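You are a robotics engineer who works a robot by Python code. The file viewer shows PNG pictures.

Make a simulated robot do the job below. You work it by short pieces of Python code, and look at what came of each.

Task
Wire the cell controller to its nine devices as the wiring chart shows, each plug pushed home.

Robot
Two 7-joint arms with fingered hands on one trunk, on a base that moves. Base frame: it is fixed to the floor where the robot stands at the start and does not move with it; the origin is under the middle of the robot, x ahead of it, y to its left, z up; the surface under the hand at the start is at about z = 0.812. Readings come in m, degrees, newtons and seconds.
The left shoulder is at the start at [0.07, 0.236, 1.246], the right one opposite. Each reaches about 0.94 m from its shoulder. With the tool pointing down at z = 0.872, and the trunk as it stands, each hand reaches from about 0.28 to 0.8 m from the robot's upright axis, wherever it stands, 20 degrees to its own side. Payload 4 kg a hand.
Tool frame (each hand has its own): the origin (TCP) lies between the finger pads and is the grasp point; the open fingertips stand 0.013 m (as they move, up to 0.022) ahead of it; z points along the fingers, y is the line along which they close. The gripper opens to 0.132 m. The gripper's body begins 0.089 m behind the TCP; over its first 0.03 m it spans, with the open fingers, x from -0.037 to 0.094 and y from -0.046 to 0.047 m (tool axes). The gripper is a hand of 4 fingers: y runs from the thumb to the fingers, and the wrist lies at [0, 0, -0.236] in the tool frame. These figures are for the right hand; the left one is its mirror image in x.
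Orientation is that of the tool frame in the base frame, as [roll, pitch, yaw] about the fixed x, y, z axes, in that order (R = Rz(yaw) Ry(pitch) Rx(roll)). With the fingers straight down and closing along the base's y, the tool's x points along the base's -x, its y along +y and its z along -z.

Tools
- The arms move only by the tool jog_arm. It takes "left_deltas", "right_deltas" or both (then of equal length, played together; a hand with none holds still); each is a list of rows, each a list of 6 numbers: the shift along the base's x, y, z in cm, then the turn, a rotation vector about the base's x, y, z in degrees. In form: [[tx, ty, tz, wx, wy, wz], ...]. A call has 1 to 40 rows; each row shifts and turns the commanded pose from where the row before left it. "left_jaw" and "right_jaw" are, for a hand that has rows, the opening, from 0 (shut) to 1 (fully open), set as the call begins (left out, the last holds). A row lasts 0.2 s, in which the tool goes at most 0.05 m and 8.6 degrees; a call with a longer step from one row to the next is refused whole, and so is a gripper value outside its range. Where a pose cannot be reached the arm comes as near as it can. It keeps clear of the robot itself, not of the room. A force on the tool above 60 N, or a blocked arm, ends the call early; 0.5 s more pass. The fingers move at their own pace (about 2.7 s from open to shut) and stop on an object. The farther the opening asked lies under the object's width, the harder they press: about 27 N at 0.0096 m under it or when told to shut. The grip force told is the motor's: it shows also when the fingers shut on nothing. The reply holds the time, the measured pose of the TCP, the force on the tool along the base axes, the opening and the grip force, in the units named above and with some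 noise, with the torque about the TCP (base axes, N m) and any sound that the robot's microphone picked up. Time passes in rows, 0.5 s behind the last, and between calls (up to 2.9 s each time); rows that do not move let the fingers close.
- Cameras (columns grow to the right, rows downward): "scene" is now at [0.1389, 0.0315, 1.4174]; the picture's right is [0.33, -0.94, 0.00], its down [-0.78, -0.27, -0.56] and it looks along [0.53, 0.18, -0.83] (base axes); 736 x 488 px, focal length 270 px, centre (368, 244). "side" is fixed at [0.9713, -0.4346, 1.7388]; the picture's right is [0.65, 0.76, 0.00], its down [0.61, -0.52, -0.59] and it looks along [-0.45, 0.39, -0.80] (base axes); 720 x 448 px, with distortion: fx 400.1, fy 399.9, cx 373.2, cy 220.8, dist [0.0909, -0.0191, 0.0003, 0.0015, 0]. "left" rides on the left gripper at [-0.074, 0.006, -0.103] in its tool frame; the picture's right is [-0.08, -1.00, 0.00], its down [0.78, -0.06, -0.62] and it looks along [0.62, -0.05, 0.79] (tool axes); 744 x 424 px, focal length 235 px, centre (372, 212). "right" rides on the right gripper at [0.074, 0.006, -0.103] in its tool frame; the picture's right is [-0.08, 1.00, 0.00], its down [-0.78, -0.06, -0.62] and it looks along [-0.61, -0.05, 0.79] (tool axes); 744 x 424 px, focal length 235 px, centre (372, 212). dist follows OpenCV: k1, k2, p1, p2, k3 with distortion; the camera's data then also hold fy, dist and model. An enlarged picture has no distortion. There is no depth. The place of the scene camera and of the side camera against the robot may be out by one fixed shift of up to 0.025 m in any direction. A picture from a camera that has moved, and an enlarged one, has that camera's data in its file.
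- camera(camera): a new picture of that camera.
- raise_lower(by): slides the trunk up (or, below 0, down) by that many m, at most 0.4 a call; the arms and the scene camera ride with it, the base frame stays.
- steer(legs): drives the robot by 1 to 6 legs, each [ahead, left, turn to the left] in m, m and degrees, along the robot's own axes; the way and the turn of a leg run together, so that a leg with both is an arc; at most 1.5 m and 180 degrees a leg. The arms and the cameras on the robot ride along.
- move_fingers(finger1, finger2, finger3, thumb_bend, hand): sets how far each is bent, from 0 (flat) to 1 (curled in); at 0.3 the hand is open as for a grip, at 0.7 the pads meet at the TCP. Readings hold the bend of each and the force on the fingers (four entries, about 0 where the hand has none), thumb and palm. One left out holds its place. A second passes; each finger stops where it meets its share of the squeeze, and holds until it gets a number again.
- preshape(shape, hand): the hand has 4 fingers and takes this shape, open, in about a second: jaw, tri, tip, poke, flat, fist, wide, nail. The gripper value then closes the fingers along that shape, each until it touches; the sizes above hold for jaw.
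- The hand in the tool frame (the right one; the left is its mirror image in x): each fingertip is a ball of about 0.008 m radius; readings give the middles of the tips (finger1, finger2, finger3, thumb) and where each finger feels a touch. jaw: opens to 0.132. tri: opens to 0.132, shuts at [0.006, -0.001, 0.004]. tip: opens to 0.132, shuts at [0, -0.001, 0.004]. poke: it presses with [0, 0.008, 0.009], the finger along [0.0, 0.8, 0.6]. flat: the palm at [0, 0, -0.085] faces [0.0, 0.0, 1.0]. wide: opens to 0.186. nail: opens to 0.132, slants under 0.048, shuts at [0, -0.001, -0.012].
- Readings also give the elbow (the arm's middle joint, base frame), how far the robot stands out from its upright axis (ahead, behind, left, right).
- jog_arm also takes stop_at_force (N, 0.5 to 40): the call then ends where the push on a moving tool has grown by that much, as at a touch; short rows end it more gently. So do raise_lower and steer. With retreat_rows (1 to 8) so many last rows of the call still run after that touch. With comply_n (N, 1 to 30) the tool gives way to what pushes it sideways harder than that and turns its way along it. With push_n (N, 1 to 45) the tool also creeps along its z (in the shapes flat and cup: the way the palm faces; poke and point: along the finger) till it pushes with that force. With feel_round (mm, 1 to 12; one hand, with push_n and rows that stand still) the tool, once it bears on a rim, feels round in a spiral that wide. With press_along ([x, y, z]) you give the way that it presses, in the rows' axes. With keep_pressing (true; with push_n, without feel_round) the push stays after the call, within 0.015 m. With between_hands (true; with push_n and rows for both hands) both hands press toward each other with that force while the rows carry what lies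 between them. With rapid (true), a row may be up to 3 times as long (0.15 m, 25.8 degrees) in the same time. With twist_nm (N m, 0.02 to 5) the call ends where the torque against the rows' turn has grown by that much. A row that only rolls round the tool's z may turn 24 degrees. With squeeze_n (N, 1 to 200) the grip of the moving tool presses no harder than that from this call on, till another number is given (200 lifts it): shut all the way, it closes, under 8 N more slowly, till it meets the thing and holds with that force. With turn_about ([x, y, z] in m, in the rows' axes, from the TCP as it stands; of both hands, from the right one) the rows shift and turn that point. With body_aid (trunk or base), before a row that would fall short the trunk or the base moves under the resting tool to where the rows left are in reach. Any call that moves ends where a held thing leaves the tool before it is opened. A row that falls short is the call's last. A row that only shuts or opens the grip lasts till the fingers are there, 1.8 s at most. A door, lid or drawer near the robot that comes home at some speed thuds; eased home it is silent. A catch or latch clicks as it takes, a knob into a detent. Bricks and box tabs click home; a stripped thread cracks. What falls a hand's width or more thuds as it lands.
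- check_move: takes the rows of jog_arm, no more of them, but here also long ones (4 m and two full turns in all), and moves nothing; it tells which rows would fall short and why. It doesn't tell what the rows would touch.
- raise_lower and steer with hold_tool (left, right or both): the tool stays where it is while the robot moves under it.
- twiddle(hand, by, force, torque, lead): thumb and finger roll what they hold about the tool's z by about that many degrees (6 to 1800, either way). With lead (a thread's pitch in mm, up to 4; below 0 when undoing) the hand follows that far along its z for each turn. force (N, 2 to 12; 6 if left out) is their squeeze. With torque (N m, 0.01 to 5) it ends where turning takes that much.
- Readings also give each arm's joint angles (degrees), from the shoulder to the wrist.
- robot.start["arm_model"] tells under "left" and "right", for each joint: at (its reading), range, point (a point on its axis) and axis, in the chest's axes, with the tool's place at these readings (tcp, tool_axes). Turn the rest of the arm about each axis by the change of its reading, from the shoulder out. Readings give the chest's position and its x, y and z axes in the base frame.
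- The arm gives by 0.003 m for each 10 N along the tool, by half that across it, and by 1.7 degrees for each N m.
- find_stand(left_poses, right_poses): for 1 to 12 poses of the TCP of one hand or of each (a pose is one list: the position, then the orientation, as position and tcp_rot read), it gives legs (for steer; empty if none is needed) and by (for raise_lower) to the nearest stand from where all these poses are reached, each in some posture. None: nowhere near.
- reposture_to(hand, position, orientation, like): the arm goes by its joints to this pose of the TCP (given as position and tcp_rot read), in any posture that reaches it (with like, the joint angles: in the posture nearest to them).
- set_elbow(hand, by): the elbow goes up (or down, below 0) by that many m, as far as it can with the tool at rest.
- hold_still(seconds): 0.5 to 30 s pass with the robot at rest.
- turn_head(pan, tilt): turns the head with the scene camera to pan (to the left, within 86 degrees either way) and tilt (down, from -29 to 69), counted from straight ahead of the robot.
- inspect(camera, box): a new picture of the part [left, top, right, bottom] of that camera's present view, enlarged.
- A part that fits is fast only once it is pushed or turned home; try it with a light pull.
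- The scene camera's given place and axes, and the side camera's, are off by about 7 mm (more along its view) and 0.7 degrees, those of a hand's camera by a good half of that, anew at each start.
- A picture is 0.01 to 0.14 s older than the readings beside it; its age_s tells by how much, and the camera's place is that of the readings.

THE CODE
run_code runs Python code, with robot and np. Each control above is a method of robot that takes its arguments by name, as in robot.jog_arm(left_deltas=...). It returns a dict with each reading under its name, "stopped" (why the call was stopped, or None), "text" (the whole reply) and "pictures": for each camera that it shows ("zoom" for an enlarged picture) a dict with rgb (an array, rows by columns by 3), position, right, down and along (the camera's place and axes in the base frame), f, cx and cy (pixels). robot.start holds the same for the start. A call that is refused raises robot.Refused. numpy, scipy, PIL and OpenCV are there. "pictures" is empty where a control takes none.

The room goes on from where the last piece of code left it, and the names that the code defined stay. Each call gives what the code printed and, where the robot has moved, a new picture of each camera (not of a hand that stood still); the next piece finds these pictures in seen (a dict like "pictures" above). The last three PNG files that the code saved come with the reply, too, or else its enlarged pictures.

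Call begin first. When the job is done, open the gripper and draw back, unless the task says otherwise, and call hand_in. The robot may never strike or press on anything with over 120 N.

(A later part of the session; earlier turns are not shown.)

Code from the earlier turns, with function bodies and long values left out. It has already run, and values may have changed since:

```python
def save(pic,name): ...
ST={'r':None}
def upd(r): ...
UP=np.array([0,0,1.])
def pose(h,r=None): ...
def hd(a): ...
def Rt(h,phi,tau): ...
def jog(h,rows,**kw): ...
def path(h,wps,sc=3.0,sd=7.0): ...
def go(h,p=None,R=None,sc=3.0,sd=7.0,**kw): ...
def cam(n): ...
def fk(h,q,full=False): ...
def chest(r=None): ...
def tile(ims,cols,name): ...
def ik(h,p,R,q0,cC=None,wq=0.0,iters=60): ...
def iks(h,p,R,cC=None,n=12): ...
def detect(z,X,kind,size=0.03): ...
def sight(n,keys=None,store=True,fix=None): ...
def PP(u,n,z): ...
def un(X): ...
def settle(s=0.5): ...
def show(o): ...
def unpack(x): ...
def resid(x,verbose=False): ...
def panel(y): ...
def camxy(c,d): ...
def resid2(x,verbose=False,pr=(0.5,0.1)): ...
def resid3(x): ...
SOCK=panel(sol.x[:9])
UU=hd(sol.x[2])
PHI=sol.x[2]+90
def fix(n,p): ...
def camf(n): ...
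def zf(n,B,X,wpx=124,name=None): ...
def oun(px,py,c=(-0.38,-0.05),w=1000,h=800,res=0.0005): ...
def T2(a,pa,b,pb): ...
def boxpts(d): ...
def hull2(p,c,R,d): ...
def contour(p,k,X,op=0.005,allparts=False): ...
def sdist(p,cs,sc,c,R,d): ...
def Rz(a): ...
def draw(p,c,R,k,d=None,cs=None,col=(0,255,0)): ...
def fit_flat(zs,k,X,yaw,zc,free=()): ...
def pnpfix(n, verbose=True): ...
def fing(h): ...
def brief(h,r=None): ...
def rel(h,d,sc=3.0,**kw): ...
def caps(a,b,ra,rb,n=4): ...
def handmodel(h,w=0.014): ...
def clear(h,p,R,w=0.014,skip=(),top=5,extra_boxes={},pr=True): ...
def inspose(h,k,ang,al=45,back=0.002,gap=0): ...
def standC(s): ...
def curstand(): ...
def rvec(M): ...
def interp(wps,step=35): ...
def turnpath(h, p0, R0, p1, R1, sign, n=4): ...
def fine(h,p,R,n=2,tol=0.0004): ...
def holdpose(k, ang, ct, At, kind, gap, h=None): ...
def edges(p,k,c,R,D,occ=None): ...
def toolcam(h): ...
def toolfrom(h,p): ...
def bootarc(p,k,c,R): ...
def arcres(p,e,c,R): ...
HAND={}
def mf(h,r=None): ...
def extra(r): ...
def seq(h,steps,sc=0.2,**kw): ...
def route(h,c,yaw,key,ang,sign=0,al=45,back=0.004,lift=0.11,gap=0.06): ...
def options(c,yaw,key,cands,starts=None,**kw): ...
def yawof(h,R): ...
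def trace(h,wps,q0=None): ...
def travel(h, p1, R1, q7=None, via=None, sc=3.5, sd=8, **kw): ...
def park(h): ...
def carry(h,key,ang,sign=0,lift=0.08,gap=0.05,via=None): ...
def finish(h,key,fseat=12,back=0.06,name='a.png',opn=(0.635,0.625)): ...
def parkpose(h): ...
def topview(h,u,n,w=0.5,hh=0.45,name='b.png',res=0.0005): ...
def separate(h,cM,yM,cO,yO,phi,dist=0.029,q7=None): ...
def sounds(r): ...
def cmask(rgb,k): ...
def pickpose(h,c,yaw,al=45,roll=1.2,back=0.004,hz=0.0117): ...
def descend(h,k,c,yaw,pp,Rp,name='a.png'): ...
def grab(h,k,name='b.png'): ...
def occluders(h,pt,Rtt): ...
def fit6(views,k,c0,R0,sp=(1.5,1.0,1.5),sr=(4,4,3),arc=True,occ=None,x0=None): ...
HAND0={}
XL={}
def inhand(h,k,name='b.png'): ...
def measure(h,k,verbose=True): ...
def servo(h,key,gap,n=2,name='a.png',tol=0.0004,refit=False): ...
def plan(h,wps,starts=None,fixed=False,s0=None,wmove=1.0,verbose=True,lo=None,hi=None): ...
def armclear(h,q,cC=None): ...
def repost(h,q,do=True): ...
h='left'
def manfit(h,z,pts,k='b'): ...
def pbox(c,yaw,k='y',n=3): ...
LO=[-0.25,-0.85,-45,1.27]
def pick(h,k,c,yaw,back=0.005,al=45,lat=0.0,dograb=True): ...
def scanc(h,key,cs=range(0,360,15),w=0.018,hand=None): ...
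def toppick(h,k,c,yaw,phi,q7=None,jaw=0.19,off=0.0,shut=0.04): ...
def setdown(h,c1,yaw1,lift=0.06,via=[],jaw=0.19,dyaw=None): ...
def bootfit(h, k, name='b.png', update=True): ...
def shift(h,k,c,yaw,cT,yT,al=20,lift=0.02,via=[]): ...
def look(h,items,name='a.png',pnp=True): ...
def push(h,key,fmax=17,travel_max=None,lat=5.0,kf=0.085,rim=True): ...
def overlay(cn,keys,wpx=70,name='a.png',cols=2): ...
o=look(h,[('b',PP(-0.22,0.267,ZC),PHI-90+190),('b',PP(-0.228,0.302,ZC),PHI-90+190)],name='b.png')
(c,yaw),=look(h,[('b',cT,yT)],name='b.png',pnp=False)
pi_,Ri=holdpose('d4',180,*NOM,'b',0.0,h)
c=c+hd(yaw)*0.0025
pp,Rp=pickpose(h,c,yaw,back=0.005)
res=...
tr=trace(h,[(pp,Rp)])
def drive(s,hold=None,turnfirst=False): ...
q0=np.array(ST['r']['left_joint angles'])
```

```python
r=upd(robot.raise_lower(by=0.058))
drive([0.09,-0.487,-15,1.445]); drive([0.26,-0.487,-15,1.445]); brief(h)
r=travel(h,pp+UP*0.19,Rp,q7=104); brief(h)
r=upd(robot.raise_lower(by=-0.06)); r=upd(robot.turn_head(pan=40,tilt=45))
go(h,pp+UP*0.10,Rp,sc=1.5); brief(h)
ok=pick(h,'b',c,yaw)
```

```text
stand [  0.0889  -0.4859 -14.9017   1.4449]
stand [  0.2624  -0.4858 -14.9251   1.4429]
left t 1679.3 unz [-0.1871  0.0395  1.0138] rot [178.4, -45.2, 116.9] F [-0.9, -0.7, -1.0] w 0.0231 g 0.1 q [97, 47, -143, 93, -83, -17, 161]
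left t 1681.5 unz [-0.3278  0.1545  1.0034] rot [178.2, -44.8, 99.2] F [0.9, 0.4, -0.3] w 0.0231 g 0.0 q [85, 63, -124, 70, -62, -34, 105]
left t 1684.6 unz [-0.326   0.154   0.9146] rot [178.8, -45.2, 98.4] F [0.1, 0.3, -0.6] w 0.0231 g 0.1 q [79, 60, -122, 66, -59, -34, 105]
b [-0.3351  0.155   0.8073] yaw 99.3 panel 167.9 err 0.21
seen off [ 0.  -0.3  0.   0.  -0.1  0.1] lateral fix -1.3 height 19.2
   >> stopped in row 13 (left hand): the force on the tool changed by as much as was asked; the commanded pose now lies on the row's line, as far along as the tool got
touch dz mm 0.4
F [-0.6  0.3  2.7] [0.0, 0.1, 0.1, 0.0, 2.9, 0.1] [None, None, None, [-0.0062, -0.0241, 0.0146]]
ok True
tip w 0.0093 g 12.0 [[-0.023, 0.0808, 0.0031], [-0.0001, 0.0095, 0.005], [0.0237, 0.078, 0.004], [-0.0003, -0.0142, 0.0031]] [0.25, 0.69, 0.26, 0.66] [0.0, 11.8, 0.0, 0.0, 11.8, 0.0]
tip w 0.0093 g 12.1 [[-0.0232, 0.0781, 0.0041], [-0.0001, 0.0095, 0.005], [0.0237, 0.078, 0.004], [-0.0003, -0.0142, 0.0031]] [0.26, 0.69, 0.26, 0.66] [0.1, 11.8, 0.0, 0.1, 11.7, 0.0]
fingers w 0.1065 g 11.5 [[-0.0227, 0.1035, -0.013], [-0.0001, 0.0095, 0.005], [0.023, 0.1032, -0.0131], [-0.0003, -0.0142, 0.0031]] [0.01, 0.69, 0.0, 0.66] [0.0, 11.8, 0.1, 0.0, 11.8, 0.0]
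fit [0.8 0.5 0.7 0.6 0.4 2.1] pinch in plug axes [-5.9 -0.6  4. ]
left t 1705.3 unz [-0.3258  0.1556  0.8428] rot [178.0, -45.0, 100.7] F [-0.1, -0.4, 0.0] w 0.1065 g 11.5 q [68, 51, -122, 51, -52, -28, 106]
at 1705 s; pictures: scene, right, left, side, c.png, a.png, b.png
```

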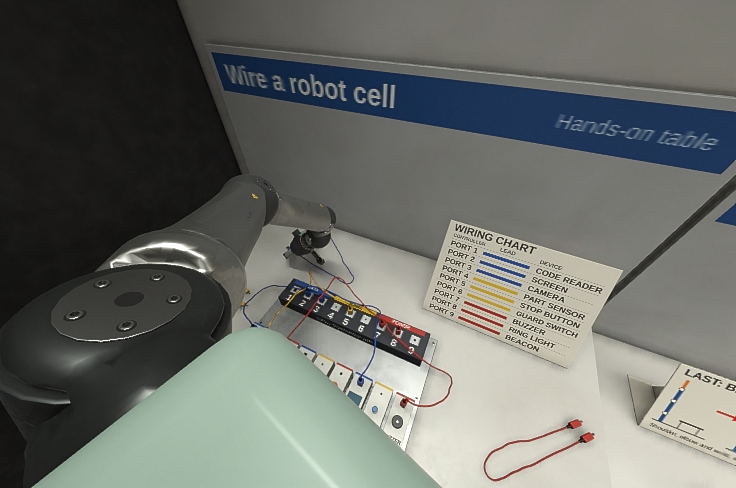

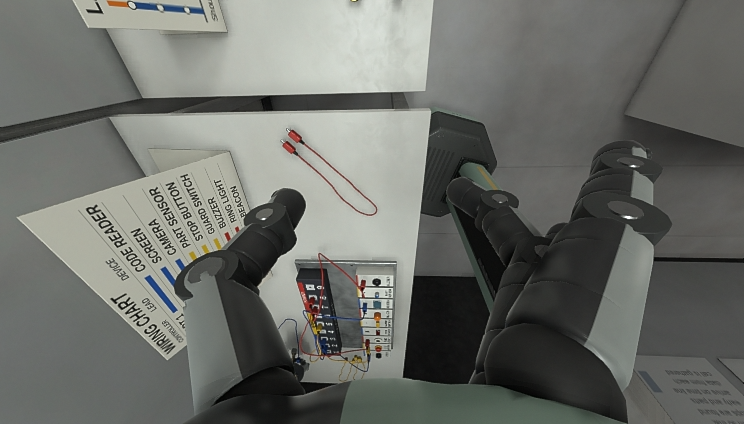

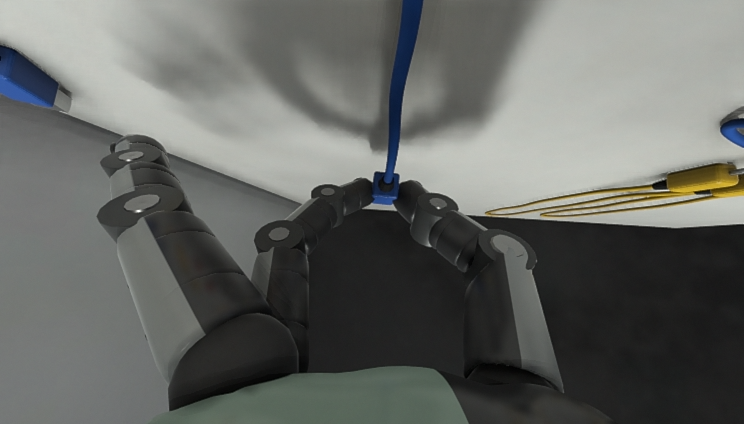

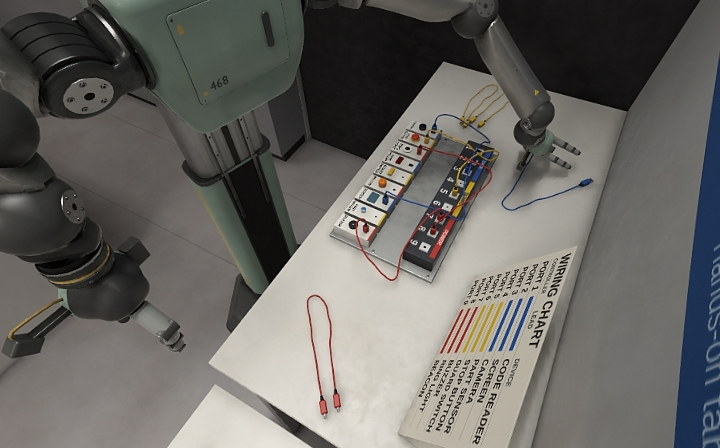

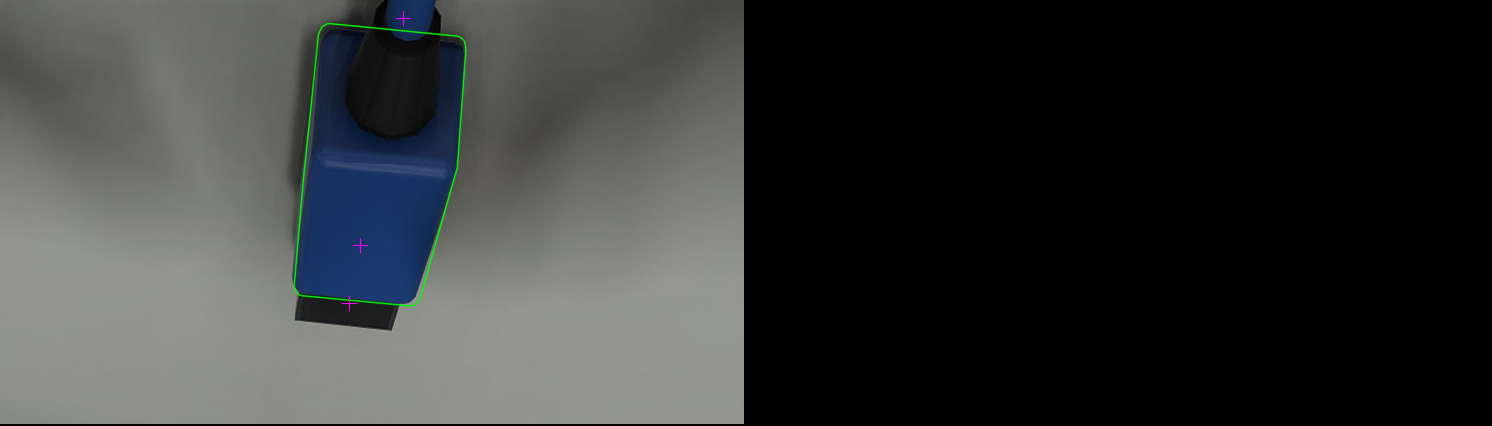

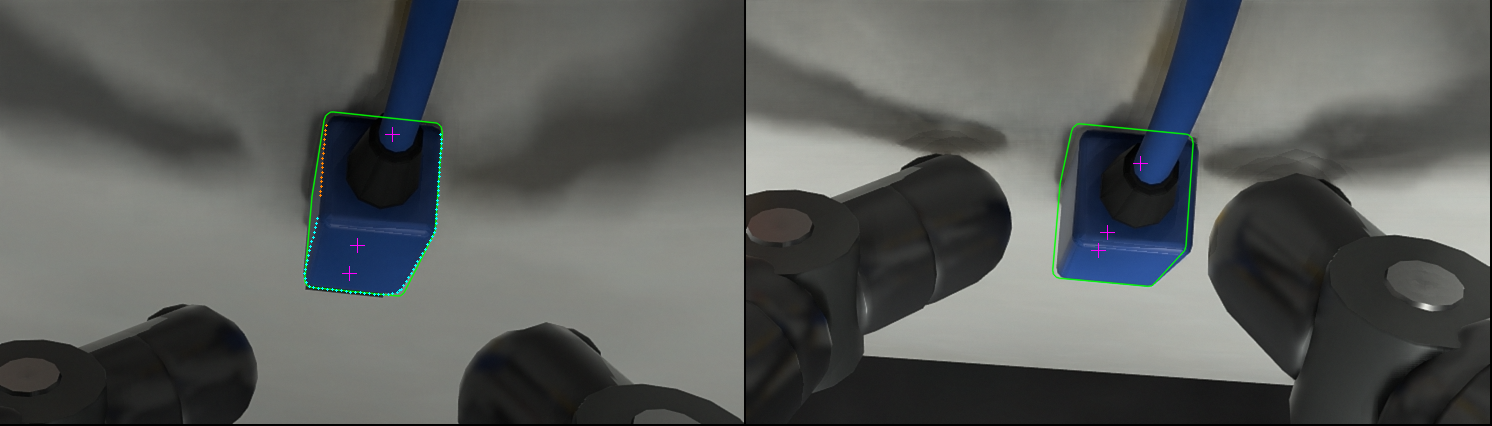

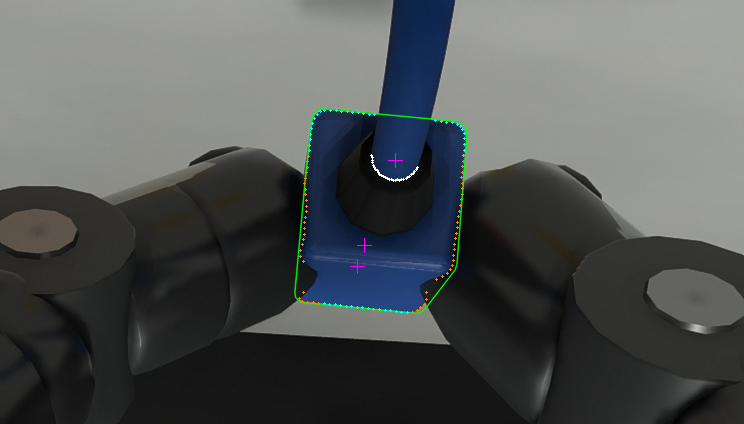

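```python
p0,R0=pose(h)
Rb=Rt(h,PHI-90+250,-10); Ra=Rt(h,PHI-90+160,20)
w=[(p0+UP*0.1,R0)]+turnpath(h,p0+UP*0.1,R0,PP(-0.31,0.13,1.10),Rb,1,3)
tr=trace(h,w); print(max(t[1] for t in tr),min(t[2] for t in tr),tr[-1][0].round())
r=jog(h,path(h,w,sc=1.5,sd=5)); brief(h)
drive([0.15,-0.50,8,1.445],hold='left'); brief(h)
p0,R0=pose(h); w=turnpath(h,p0,R0,PP(-0.33,0.14,1.25),Ra,1,3)+[(PP(-0.33,0.14,1.36),Ra),(PP(-0.38,0.08,1.36),Ra)]
tr=trace(h,w); print(max(t[1] for t in tr),min(t[2] for t in tr),tr[-1][0].round())
r=jog(h,path(h,w,sc=1.0,sd=5)); settle(3); brief(h)
r=upd(robot.turn_head(pan=18,tilt=48))
zf('scene',camf('scene'),PP(-0.38,0.1,0.85),150,'a.png')
```

```text
4.1413262079334574e-16 0.14295060090310585 [ 102.   81. -100.   59.  -84.    5.  -27.]
left t 1712.2 unz [-0.3125  0.1272  1.1002] rot [179.9, -10.1, 1.3] F [-0.1, 0.5, -0.4] w 0.1065 g 11.1 q [109, 82, -108, 61, -82, 7, -26]
stand [ 0.1503 -0.4998  7.9662  1.444 ]
left t 1720.0 unz [-0.3111  0.1291  1.1004] rot [179.8, -10.0, 1.2] F [0.4, -0.3, -1.0] w 0.1065 g 11.7 q [94, 39, -107, 57, -69, 12, -7]
1.1923018907334146e-15 2.3269109532457435 [ 133.   29. -142.   66.  -81.   24.  -94.]
left t 1733.1 unz [-0.3805  0.0782  1.3608] rot [-179.9, 20.2, -88.8] F [1.2, 0.5, -0.1] w 0.1066 g 11.9 q [132, 31, -137, 67, -84, 20, -95]
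at 1735 s; pictures: scene, right, left, side, a.png
```

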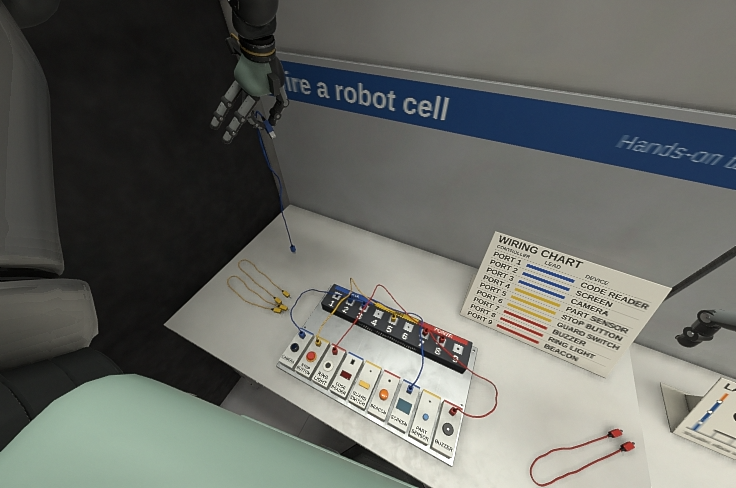

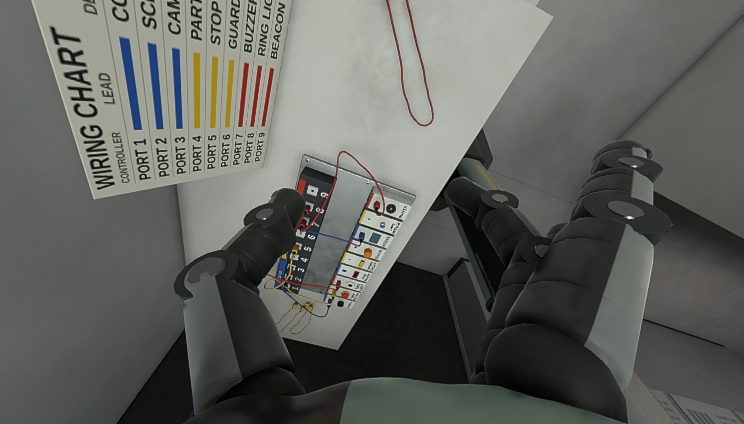

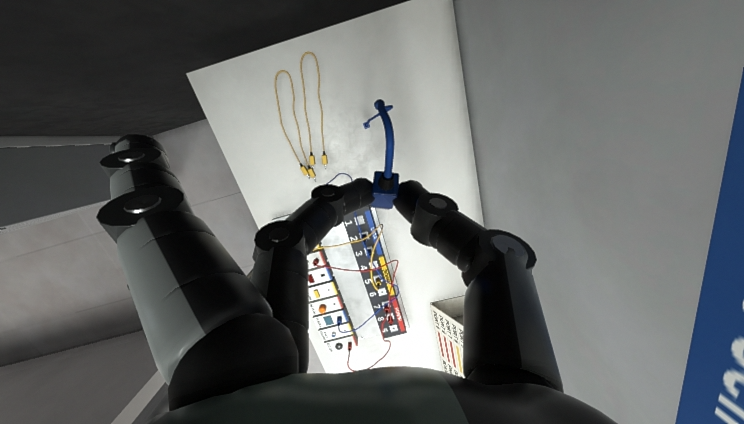

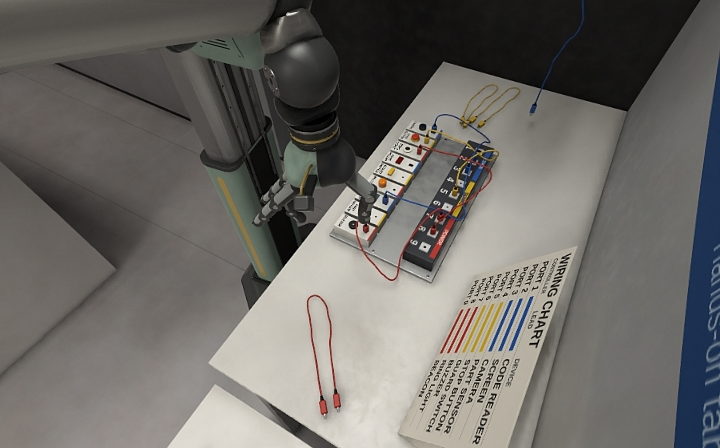

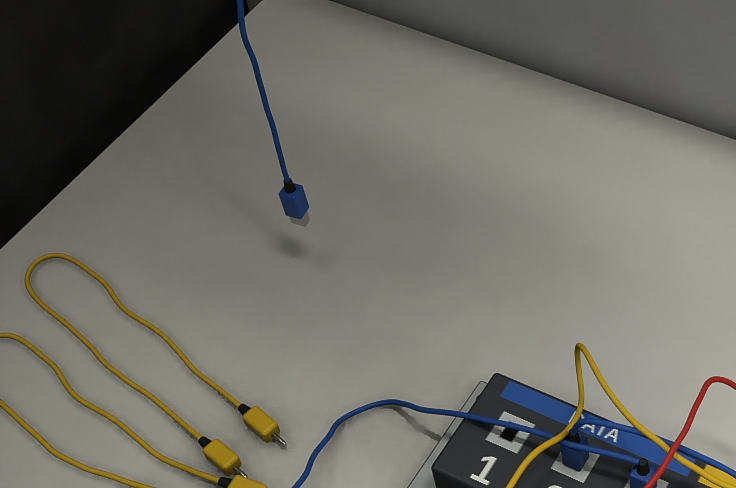

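```python
r=jog(h,path(h,[(PP(-0.37,0.07,1.315),Ra),(PP(-0.28,0.0,1.26),Rt(h,PHI-90+155,20))],sc=0.8,sd=3)); brief(h)
drive([0.36,-0.54,22,1.445],hold='left'); brief(h)
r=jog(h,path(h,[(PP(-0.17,-0.09,1.13),Rt(h,PHI-90+165,30))],sc=0.8,sd=3)); brief(h)
drive([0.58,-0.54,30,1.445],hold='left'); brief(h); brief('right')
pi_,Ri=holdpose('d4',180,*HAND[h],'b',0.0,h)
r=jog(h,path(h,[(pi_+UP*0.13-UU*0.015,Ri),(pi_+UP*0.07,Ri)],sc=0.8,sd=3)); settle(1); brief(h)
r=upd(robot.turn_head(pan=20,tilt=48))
XL[h]=None
o=measure(h,'b'); print(o[4].round(2))
bootfit(h,'b')
```

```text
left t 1739.4 unz [-0.2802  0.0009  1.2606] rot [-180.0, 19.7, -93.4] F [-0.2, -0.8, -0.3] w 0.1066 g 11.7 q [134, 40, -134, 106, -78, 10, -68]
stand [ 0.3588 -0.5389 21.9958  1.4448]
left t 1746.4 unz [-0.2813  0.0008  1.2613] rot [180.0, 19.9, -93.2] F [0.5, -0.4, -0.9] w 0.1066 g 11.3 q [118, 22, -140, 54, -67, 24, -106]
left t 1752.0 unz [-0.169  -0.0921  1.1295] rot [-179.8, 30.0, -83.7] F [0.2, -0.1, -0.2] w 0.1066 g 11.3 q [112, 30, -132, 98, -71, -12, -63]
   >> stops so far: 1 | stopped in leg 1: the robot was blocked (the scanner: something stands in the base's way); the commanded pose is now the measured one
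stand [ 0.4848 -0.5402 21.9715  1.4434]
left t 1758.2 unz [-0.1708 -0.0918  1.1282] rot [-179.8, 30.0, -83.7] F [-0.4, -0.4, 0.2] w 0.1066 g 12.0 q [112, 38, -136, 84, -63, -10, -84]
Traceback (most recent call last):
  File "code168", line 4, in <module>
    drive([0.58,-0.54,30,1.445],hold='left'); brief(h); brief('right')
    ~~~~~^^^^^^^^^^^^^^^^^^^^^^^^^^^^^^^^^^^
  File "code165", line 10, in drive
    if np.hypot(*(s1[:2]-np.array(s[:2])))>0.03 or abs(s1[2]-s[2])>4: print('stand',s1); brief('left'); raise RuntimeError('drive fell short')
                                                                                                        ^^^^^^^^^^^^^^^^^^^^^^^^^^^^^^^^^^^^^^
RuntimeError: drive fell short
at 1758 s; pictures: scene, right, left, side
```

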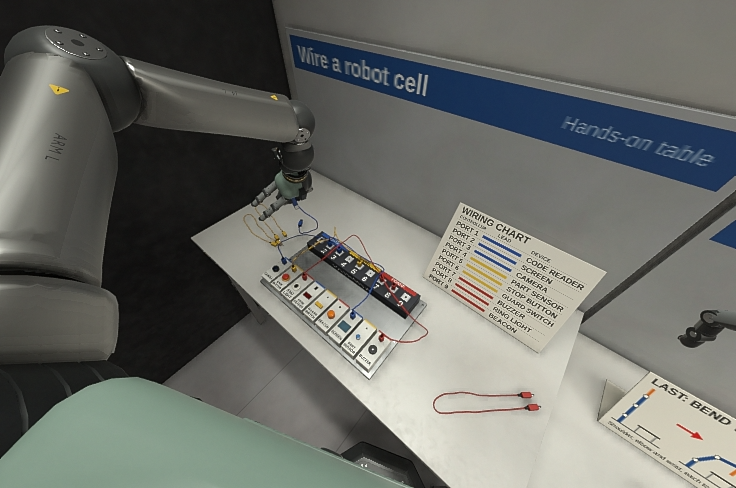

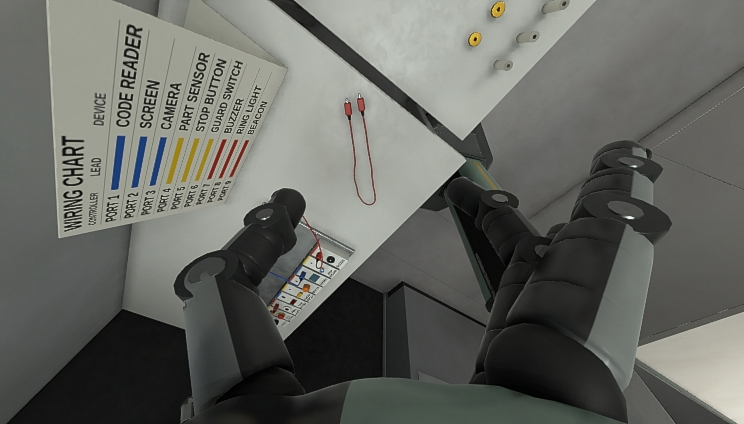

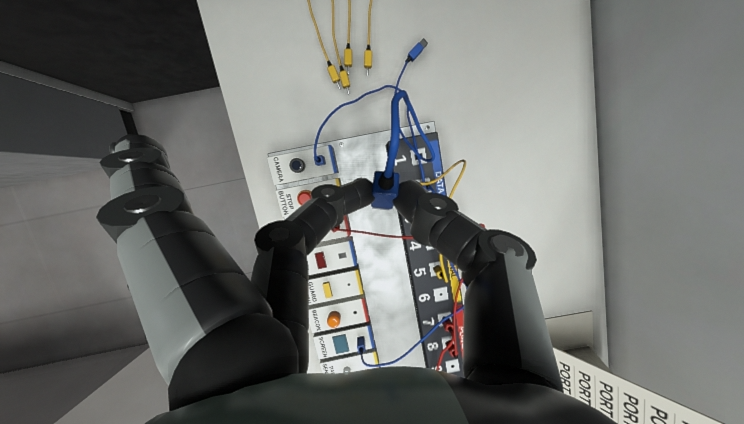

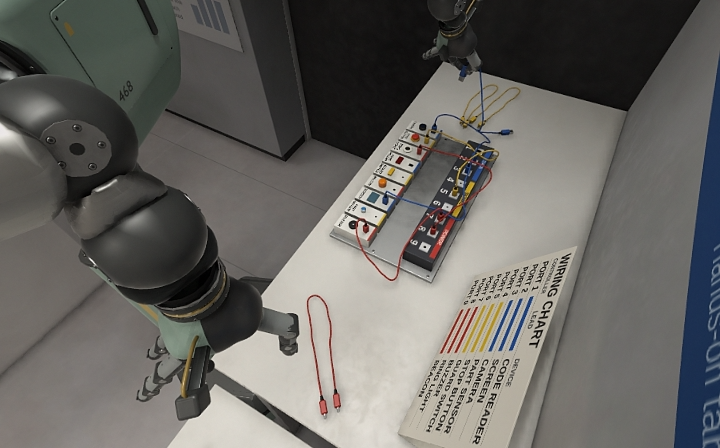

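```python
print(ST['r']['text'][:600]); print({k:v for k,v in ST['r'].items() if 'stand' in k or 'out' in k})
pi_,Ri=holdpose('d4',180,*HAND[h],'b',0.0,h)
q0=np.array(ST['r']['left_joint angles'])
for lo,hi in (([0.3,-0.85,-45,1.30],[0.62,-0.66,50,1.45]),([0.3,-0.85,-45,1.30],[0.46,-0.56,50,1.45])):
    res=plan(h,[(pi_+UP*0.12,Ri),(pi_,Ri)],starts=[q0,[38,37,-32,72,-46,-89,-142]],lo=lo,hi=hi,wmove=0.2,s0=[0.46,-0.66,22,1.4])
```

```text
t: 1758.2
left_position: [0.3941, 0.3338, 1.1282]
left_tcp_rot: [-179.8, 30.0, -83.7]
left_ft_force: [-0.4, -0.4, 0.2]
left_ft_torque: [-0.06, 0.01, 0.0]
left_gripper_width: 0.1066
left_grip_force: 12.0
left_shape: fingers
left_bend: [0.01, 0.69, 0.0, 0.66]
left_finger forces: [0.0, 11.4, 0.1, 0.0, 11.5, 0.0]
left_fingertips: [[-0.0227, 0.1035, -0.013], [-0.0001, 0.0095, 0.005], [0.0226, 0.1038, -0.0132], [0.0007, -0.016, 0.0031]]
left_touch: [-, [0.0002, 0.005, 0.0048], -, [-0.0003, -0.0092, 0.004]]
left_joint angles: [111.9, 38.3, -136.2, 83.5, -62.8, -9.5, -83.8]
left_elbow: [0.1648, 0.1089
{'stands out': [0.709, 0.288, 0.526, 0.633]}
left cost 0.2 stand [ 0.62 -0.66 20.41  1.37] margin 27 q0 [50, 30, -37, 61, -52, -88, -140] qN [51, 26, -58, 44, -33, -70, -142]
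left cost 0.3 stand [  0.62  -0.71 -16.87   1.45] margin 21 q0 [76, 74, -118, 68, -63, -32, -74] qN [54, 57, -116, 44, -49, -22, -73]
left cost 0.4 stand [ 0.46 -0.61 35.85  1.45] margin 19 q0 [44, 10, -57, 67, -34, -96, -142] qN [46, 3, -74, 42, -19, -77, -142]
left cost 1.2 stand [  0.46  -0.82 -32.91   1.45] margin 13 q0 [79, 72, -126, 66, -71, -23, -57] qN [54, 54, -119, 40, -58, -12, -58]
at 1758 s; pictures: none, as the robot has not moved
```

```python
drive([0.47,-0.67,10,1.445],hold='left'); brief(h)
r=jog(h,path(h,[(PP(-0.11,-0.13,1.06),Rt(h,PHI-90+175,38))],sc=0.8,sd=3)); brief(h)
drive([0.60,-0.69,0,1.43],hold='left'); brief(h); brief('right')
w=[(pi_+UP*0.13-UU*0.015,Ri),(pi_+UP*0.07,Ri)]
tr=trace(h,w+[(pi_,Ri)]); print(max(t[1] for t in tr),min(t[2] for t in tr),tr[-1][0].round())
r=jog(h,path(h,w,sc=0.8,sd=3)); settle(1); brief(h)
r=upd(robot.turn_head(pan=45,tilt=42))
XL[h]=None
o=measure(h,'b'); print(o[4].round(2))
bootfit(h,'b')
```

```text
>> stops so far: 1
stand [ 0.4705 -0.6677 10.0388  1.443 ]
left t 1763.3 unz [-0.1711 -0.0921  1.1283] rot [180.0, 30.1, -84.1] F [-0.8, 0.3, -0.4] w 0.1066 g 10.9 q [108, 37, -137, 64, -63, -2, -88]
   >> stops so far: 1
left t 1767.2 unz [-0.1094 -0.1295  1.0589] rot [-179.9, 37.9, -73.5] F [0.5, 0.6, 0.0] w 0.1066 g 11.7 q [96, 34, -128, 72, -74, -20, -64]
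   >> stops so far: 1
   >> stops so far: 1
stand [ 0.6016 -0.6902 -0.0212  1.431 ]
left t 1773.0 unz [-0.1095 -0.1283  1.0608] rot [-179.9, 37.7, -73.6] F [0.7, 0.2, -0.9] w 0.1066 g 11.1 q [98, 53, -133, 60, -63, -16, -85]
right t 1773.0 unz [ 0.9713 -0.3156  1.2348] rot [-177.1, -3.3, -51.0] F [0.3, -0.1, -0.2] w 0.0774 g 0.0 q [160, 68, -146, 134, -84, 19, -52]
4.632405065875567e-16 14.49843888960524 [  64.   39. -114.   40.  -56.  -29.  -80.]
   >> stops so far: 1
left t 1778.5 unz [-0.0501 -0.1626  0.9409] rot [176.8, 44.8, -73.0] F [0.0, -0.4, -1.2] w 0.1066 g 11.5 q [77, 45, -124, 58, -64, -29, -70]
pnp left 3 shift(u,n,z) mm [ 1.51 -0.54  0.68] rot [0.1  0.07 0.03]
[ 0.15 -0.09  0.82  0.89 -9.17  0.05]
boot [ 0.16  0.   -0.13  0.05 -0.48 -0.  ] axis [ 0.812 -0.03   0.583] n 70
at 1780 s; pictures: scene, right, left, side, b.png
```

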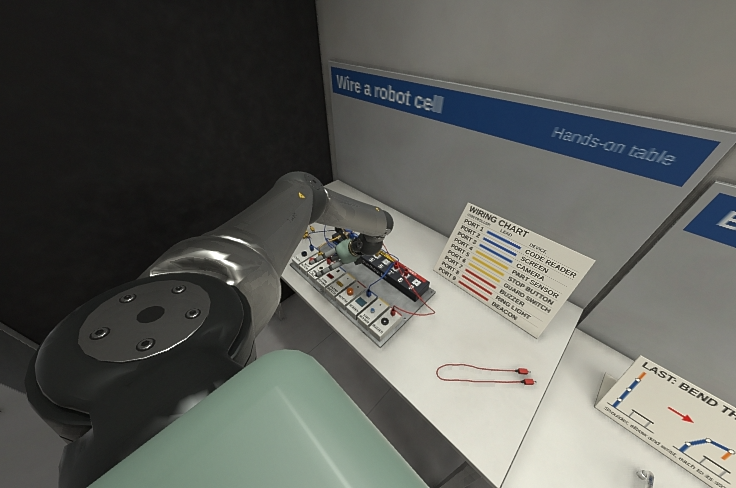

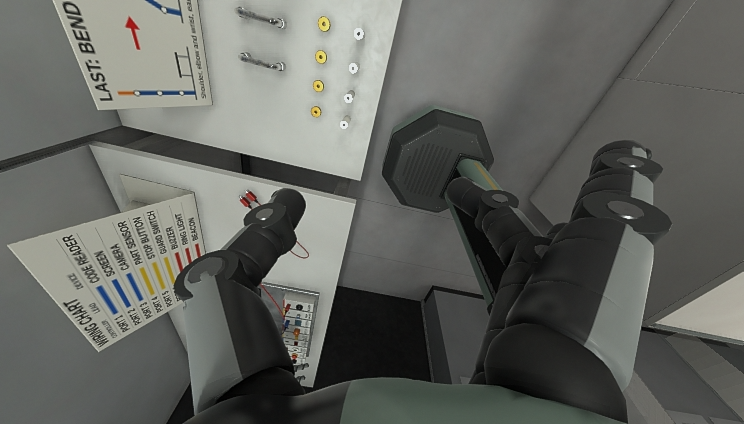

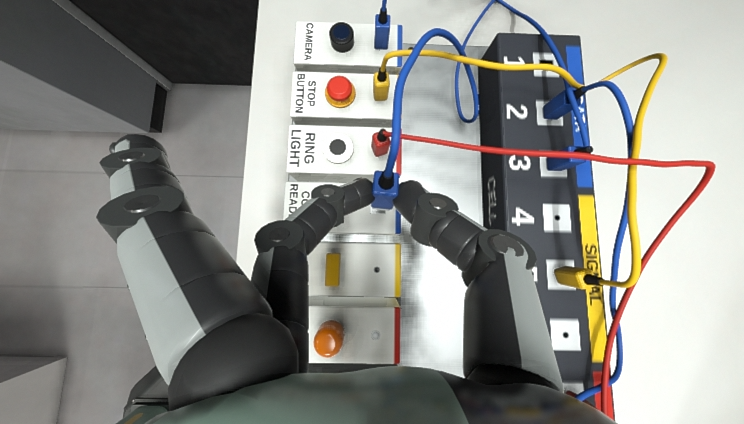

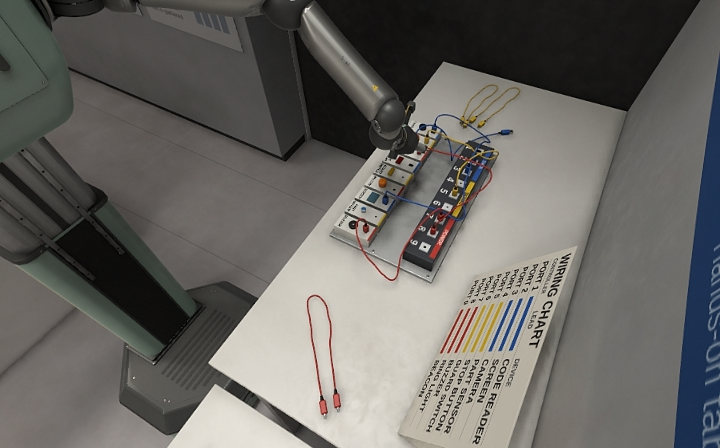

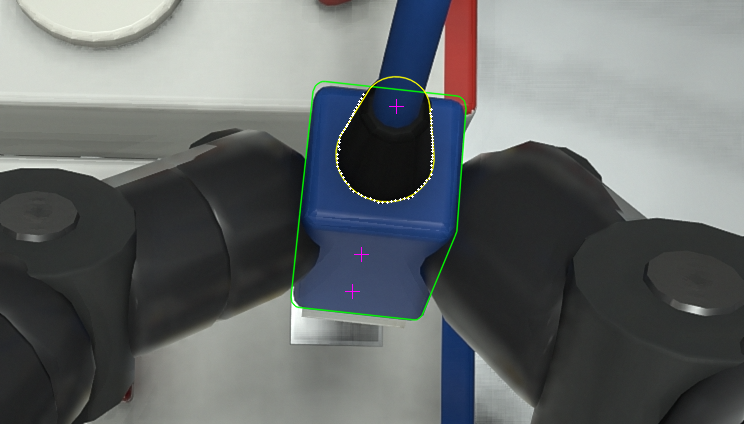

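```python
def extra(r):
    t=[l for l in r['text'].split('\n') if any(s in l for s in('stopped','out of reach','cut short','heard','blocked','dropped','left the'))]
    if t: print('   >> '+' | '.join(t))
HAND0[h]=HAND[h]; XL[h]=None
o=measure(h,'b'); print(o[4].round(2)); bootfit(h,'b')
p1,R1=holdpose('d4',180,*HAND[h],'b',0.0,h); clear(h,p1,R1,0.018,skip=('dev4',),top=8)
e=servo(h,'d4',0.018,n=1)
HAND0[h]=HAND[h]; XL[h]=None
o=measure(h,'b'); print(o[4].round(2)); bootfit(h,'b')
e=servo(h,'d4',0.004,n=3); brief(h)
B=camf('side'); zf('side',B,SOCK['d4']+UP*0.015,90,'c.png')
```

```text
pnp left 3 shift(u,n,z) mm [ 1.53 -0.54  0.68] rot [0.1  0.07 0.03]
[0.17 0.03 0.   0.25 0.29 0.06]
boot [ 0.11 -0.01 -0.1  -0.13 -0.34 -0.06] axis [ 0.812 -0.03   0.583] n 70
clear: dev5/outer 10.8, feat4/ftip 12.1, feat4/fing 15.7, tail_d7/wrist 18.9, dev5/ttip 20.0, dev5/thumb 20.1, feat6/outer 20.7, feat5/fing 21.8
pnp left 3 shift(u,n,z) mm [ 1.48 -0.57  0.76] rot [0.1  0.07 0.03]
pts 3 fit [0. 0. 0. 0. 0. 0.] tip err mm [ 5.29 -0.85 56.37] tilt u,n [ 9.4 -0.8] twist -5.0
pts 3 fit [0. 0. 0. 0. 0. 0.] tip err mm [ 0.61  1.25 18.73] tilt u,n [ 0.2 -0.1] twist -0.1
pnp left 3 shift(u,n,z) mm [ 0.67 -0.09 -0.47] rot [0.13 0.07 0.  ]
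[-0.01  0.05  0.03  0.26  0.49  0.09]
boot [-0.01  0.01 -0.08  0.25 -0.42  0.13] axis [ 0.811 -0.033  0.584] n 70
pnp left 3 shift(u,n,z) mm [ 0.76 -0.06 -0.48] rot [0.13 0.07 0.  ]
pts 3 fit [0. 0. 0. 0. 0. 0.] tip err mm [ 0.36  1.57 18.54] tilt u,n [0.1 0.2] twist -0.6
pts 2 fit [0. 0. 0. 0. 0. 0.] tip err mm [ 0.29 -0.41  3.24] tilt u,n [0.1 0.2] twist -0.1
pts 2 fit [0. 0. 0. 0. 0. 0.] tip err mm [-0.59 -0.22  5.11] tilt u,n [-0.1 -0.4] twist 0.4
pts 2 fit [0. 0. 0. 0. 0. 0.] tip err mm [ 0.49 -0.54  3.83] tilt u,n [0.1 0. ] twist -0.0
left t 1786.9 unz [-0.0472 -0.1623  0.8859] rot [176.9, 54.0, -67.7] F [-0.6, -0.2, 0.0] w 0.1065 g 11.0 q [62, 27, -123, 26, -63, -26, -70]
at 1787 s; pictures: scene, left, side, b.png, a.png, c.png
```

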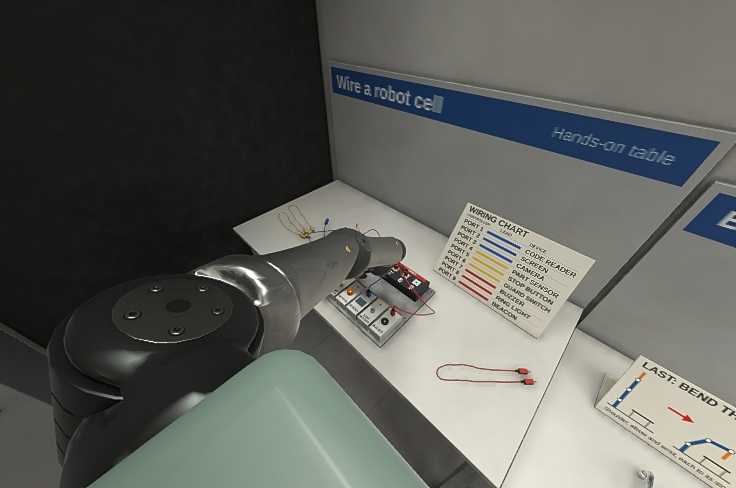

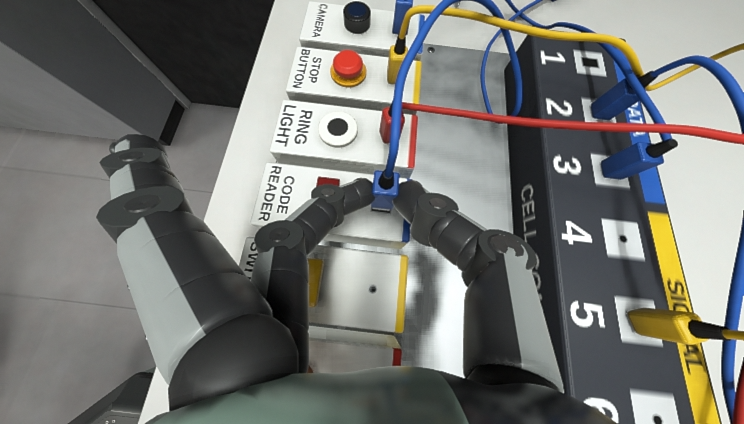

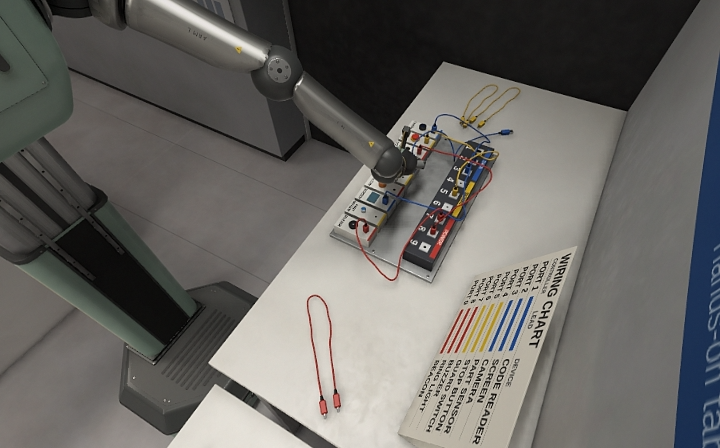

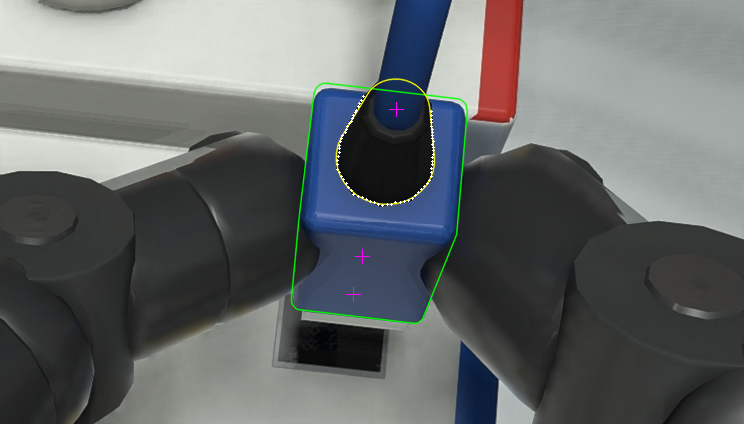

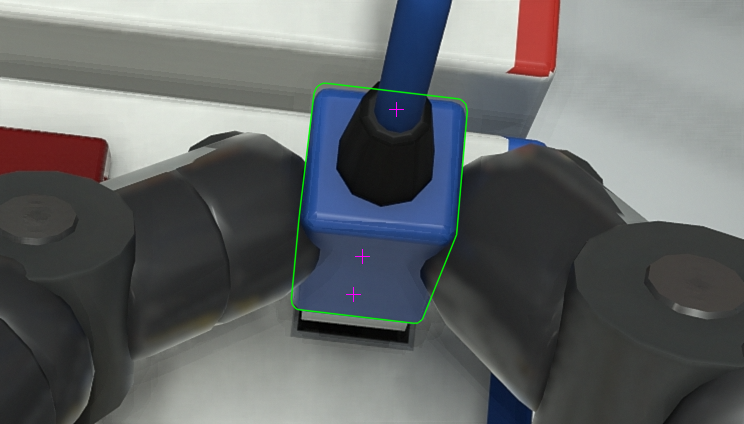

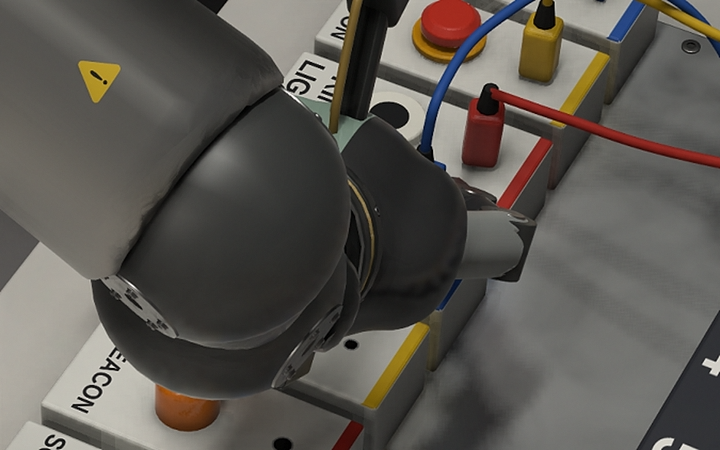

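```python
rel(h,UP*0.02,sc=0.5)
r=upd(robot.raise_lower(by=-0.045,hold_tool='left')); extra(r); brief(h)
e=servo(h,'d4',0.004,n=4); brief(h)
if np.hypot(e[0],e[1])<0.0008 and ST['r']['left_joint angles'][4]>-80:
    ok=push(h,'d4'); print(ok); brief(h)
    if ok: finish(h,'d4',opn=(0.648,0.625),back=0.04)
```

```text
left t 1789.7 unz [-0.0482 -0.163   0.9062] rot [176.9, 54.0, -67.7] F [0.4, -0.8, -0.2] w 0.1065 g 11.2 q [73, 37, -123, 47, -72, -32, -62]
pnp left 3 shift(u,n,z) mm [ 1.27 -0.09 -0.32] rot [ 0.08  0.04 -0.01]
pts 3 fit [0. 0. 0. 0. 0. 0.] tip err mm [ 0.79 -0.53 23.94] tilt u,n [ 0.1 -0.1] twist -0.0
pts 2 fit [0. 0. 0. 0. 0. 0.] tip err mm [-0.23 -0.11  3.9 ] tilt u,n [-0.3  0.4] twist -0.0
left t 1791.5 unz [-0.05   -0.1625  0.8856] rot [177.2, 54.5, -67.2] F [0.3, -0.6, -1.2] w 0.1065 g 12.1 q [70, 35, -123, 42, -69, -31, -64]
   >> heard: snap
2.0/1.2:(r0.0,f-0.4,-0.2) 4.0/4.3:(r-0.4,f-0.1,0.0) 6.0/5.5:(r0.0,f0.3,0.9) 8.0/7.8:(r-0.2,f-0.5,3.0) 9.3/7.0:(r-0.3,f-0.5,3.8) 10.6/9.2:(r-0.6,f-0.2,3.1) 11.9/10.8:(r-0.4,f-0.7,4.6) 13.2/10.8:(r-0.1,f-1.2,6.1) 14.5/11.2:(r-0.5,f-0.7,7.4) 15.8/13.1:(r-1.5,f-1.1,9.3) 17.1/13.1:(r-0.6,f-1.4,10.1) 18.4/13.4:(r-1.4,f-1.2,11.2) 19.7/16.4:(r-0.2,f-1.3,8.8)
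fingers w 0.1064 g 12.6 [[-0.0227, 0.1035, -0.013], [-0.0001, 0.0095, 0.005], [0.0226, 0.1038, -0.0132], [-0.0003, -0.0148, 0.0029]] [0.01, 0.69, 0.0, 0.66] [0.1, 12.8, 0.1, 0.0, 12.6, 0.0]
True
left t 1806.8 unz [-0.0477 -0.1621  0.8693] rot [177.4, 54.7, -67.0] F [0.3, -1.9, 8.7] w 0.1064 g 12.6 q [67, 32, -123, 36, -67, -30, -66]
Fz 9.3 11.5 13.5 | 10.0 5.6 1.2 0.3 -2.7 | -1.0
[0.0, 0.0, 0.0, 0.0, 0.0, 0.1]
left t 1822.9 unz [-0.0077 -0.1608  0.9419] rot [177.2, 54.4, -67.2] F [0.0, 0.8, 0.1] w 0.1152 g 0.0 q [77, 38, -120, 57, -82, -36, -54]
pnp left 3 shift(u,n,z) mm [0.7  0.05 0.06] rot [-0.04 -0.02  0.1 ]
pnp scene 4 shift(u,n,z) mm [-3.61 -2.52  0.84] rot [0.06 0.05 0.05]
at 1823 s; pictures: scene, right, left, side, a.png
```

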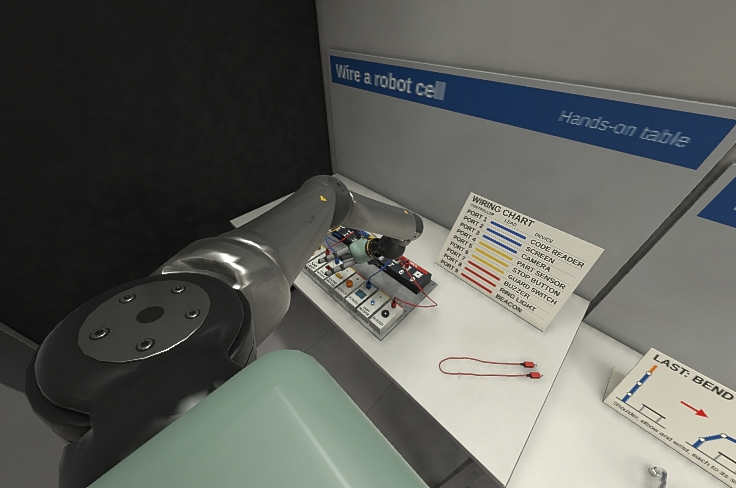

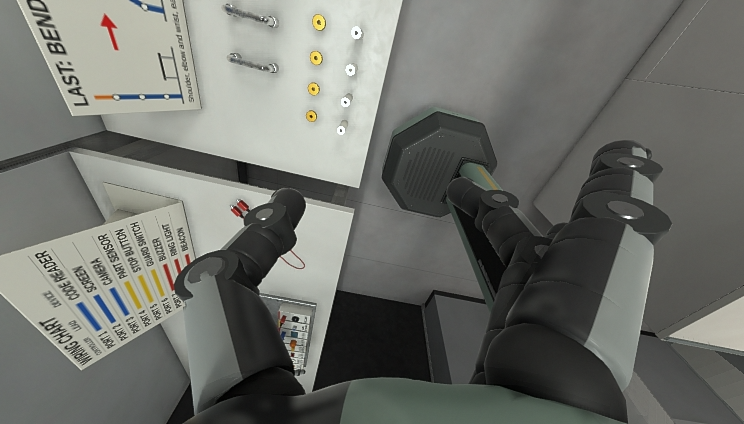

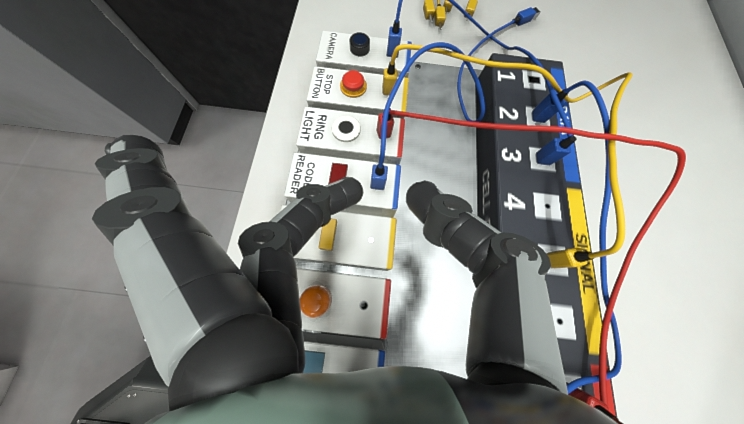

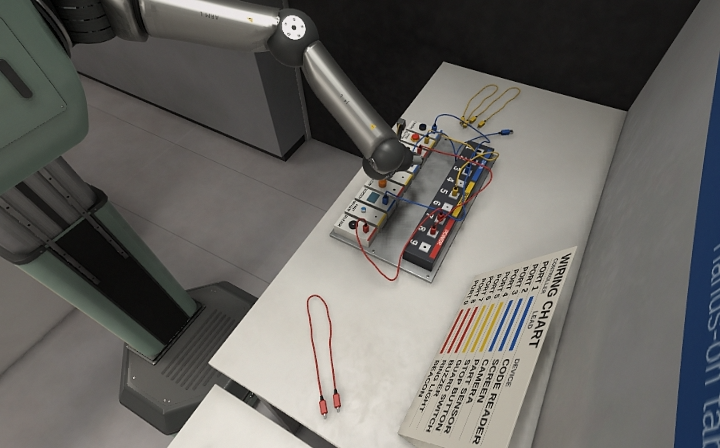

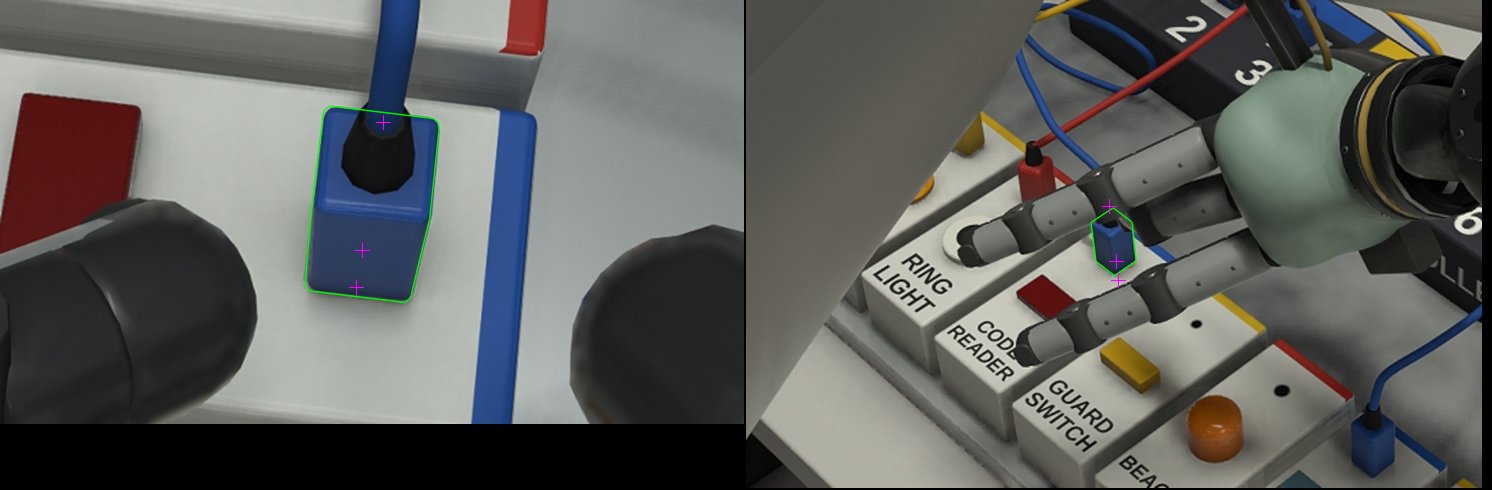

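```python
r=upd(robot.raise_lower(by=0.055)); go(h,PP(-0.05,-0.15,1.08),Rt(h,PHI-90+165,35),sc=1.5); r=upd(robot.preshape(shape='tip',hand=h)); brief(h)
drive([0.36,-0.68,5,1.44]); drive([0.20,-0.56,12,1.40],hold='left'); brief(h)
r=travel(h,PP(-0.30,-0.02,1.03),Rt(h,PHI-90+130,30)); settle(); brief(h)
r=upd(robot.turn_head(pan=18,tilt=50))
topview(h,-0.28,0.0,0.5,0.4,'b.png')
B=camf('side'); zf('side',B,PP(-0.22,-0.02,0.86),130,'c.png')
```

```text
left t 1826.9 unz [-0.0499 -0.1496  1.0798] rot [-179.9, 34.8, -83.7] F [-0.5, -0.1, 0.6] w 0.0497 g 0.0 q [97, 66, -117, 80, -70, -29, -90]
stand [ 0.3581 -0.6804  4.9673  1.4398]
stand [ 0.2015 -0.5591 11.8748  1.4012]
left t 1837.2 unz [-0.3358 -0.1969  1.0802] rot [-179.8, 34.8, -78.8] F [-0.6, -0.5, 0.6] w 0.1313 g 0.0 q [118, 52, -138, 121, -84, -24, -44]
left t 1840.4 unz [-0.2997 -0.0199  1.0295] rot [-179.9, 29.9, -118.5] F [0.2, -0.1, -0.1] w 0.1313 g 0.1 q [103, 50, -124, 98, -56, -24, -107]
at 1842 s; pictures: scene, right, left, side, b.png, c.png
```

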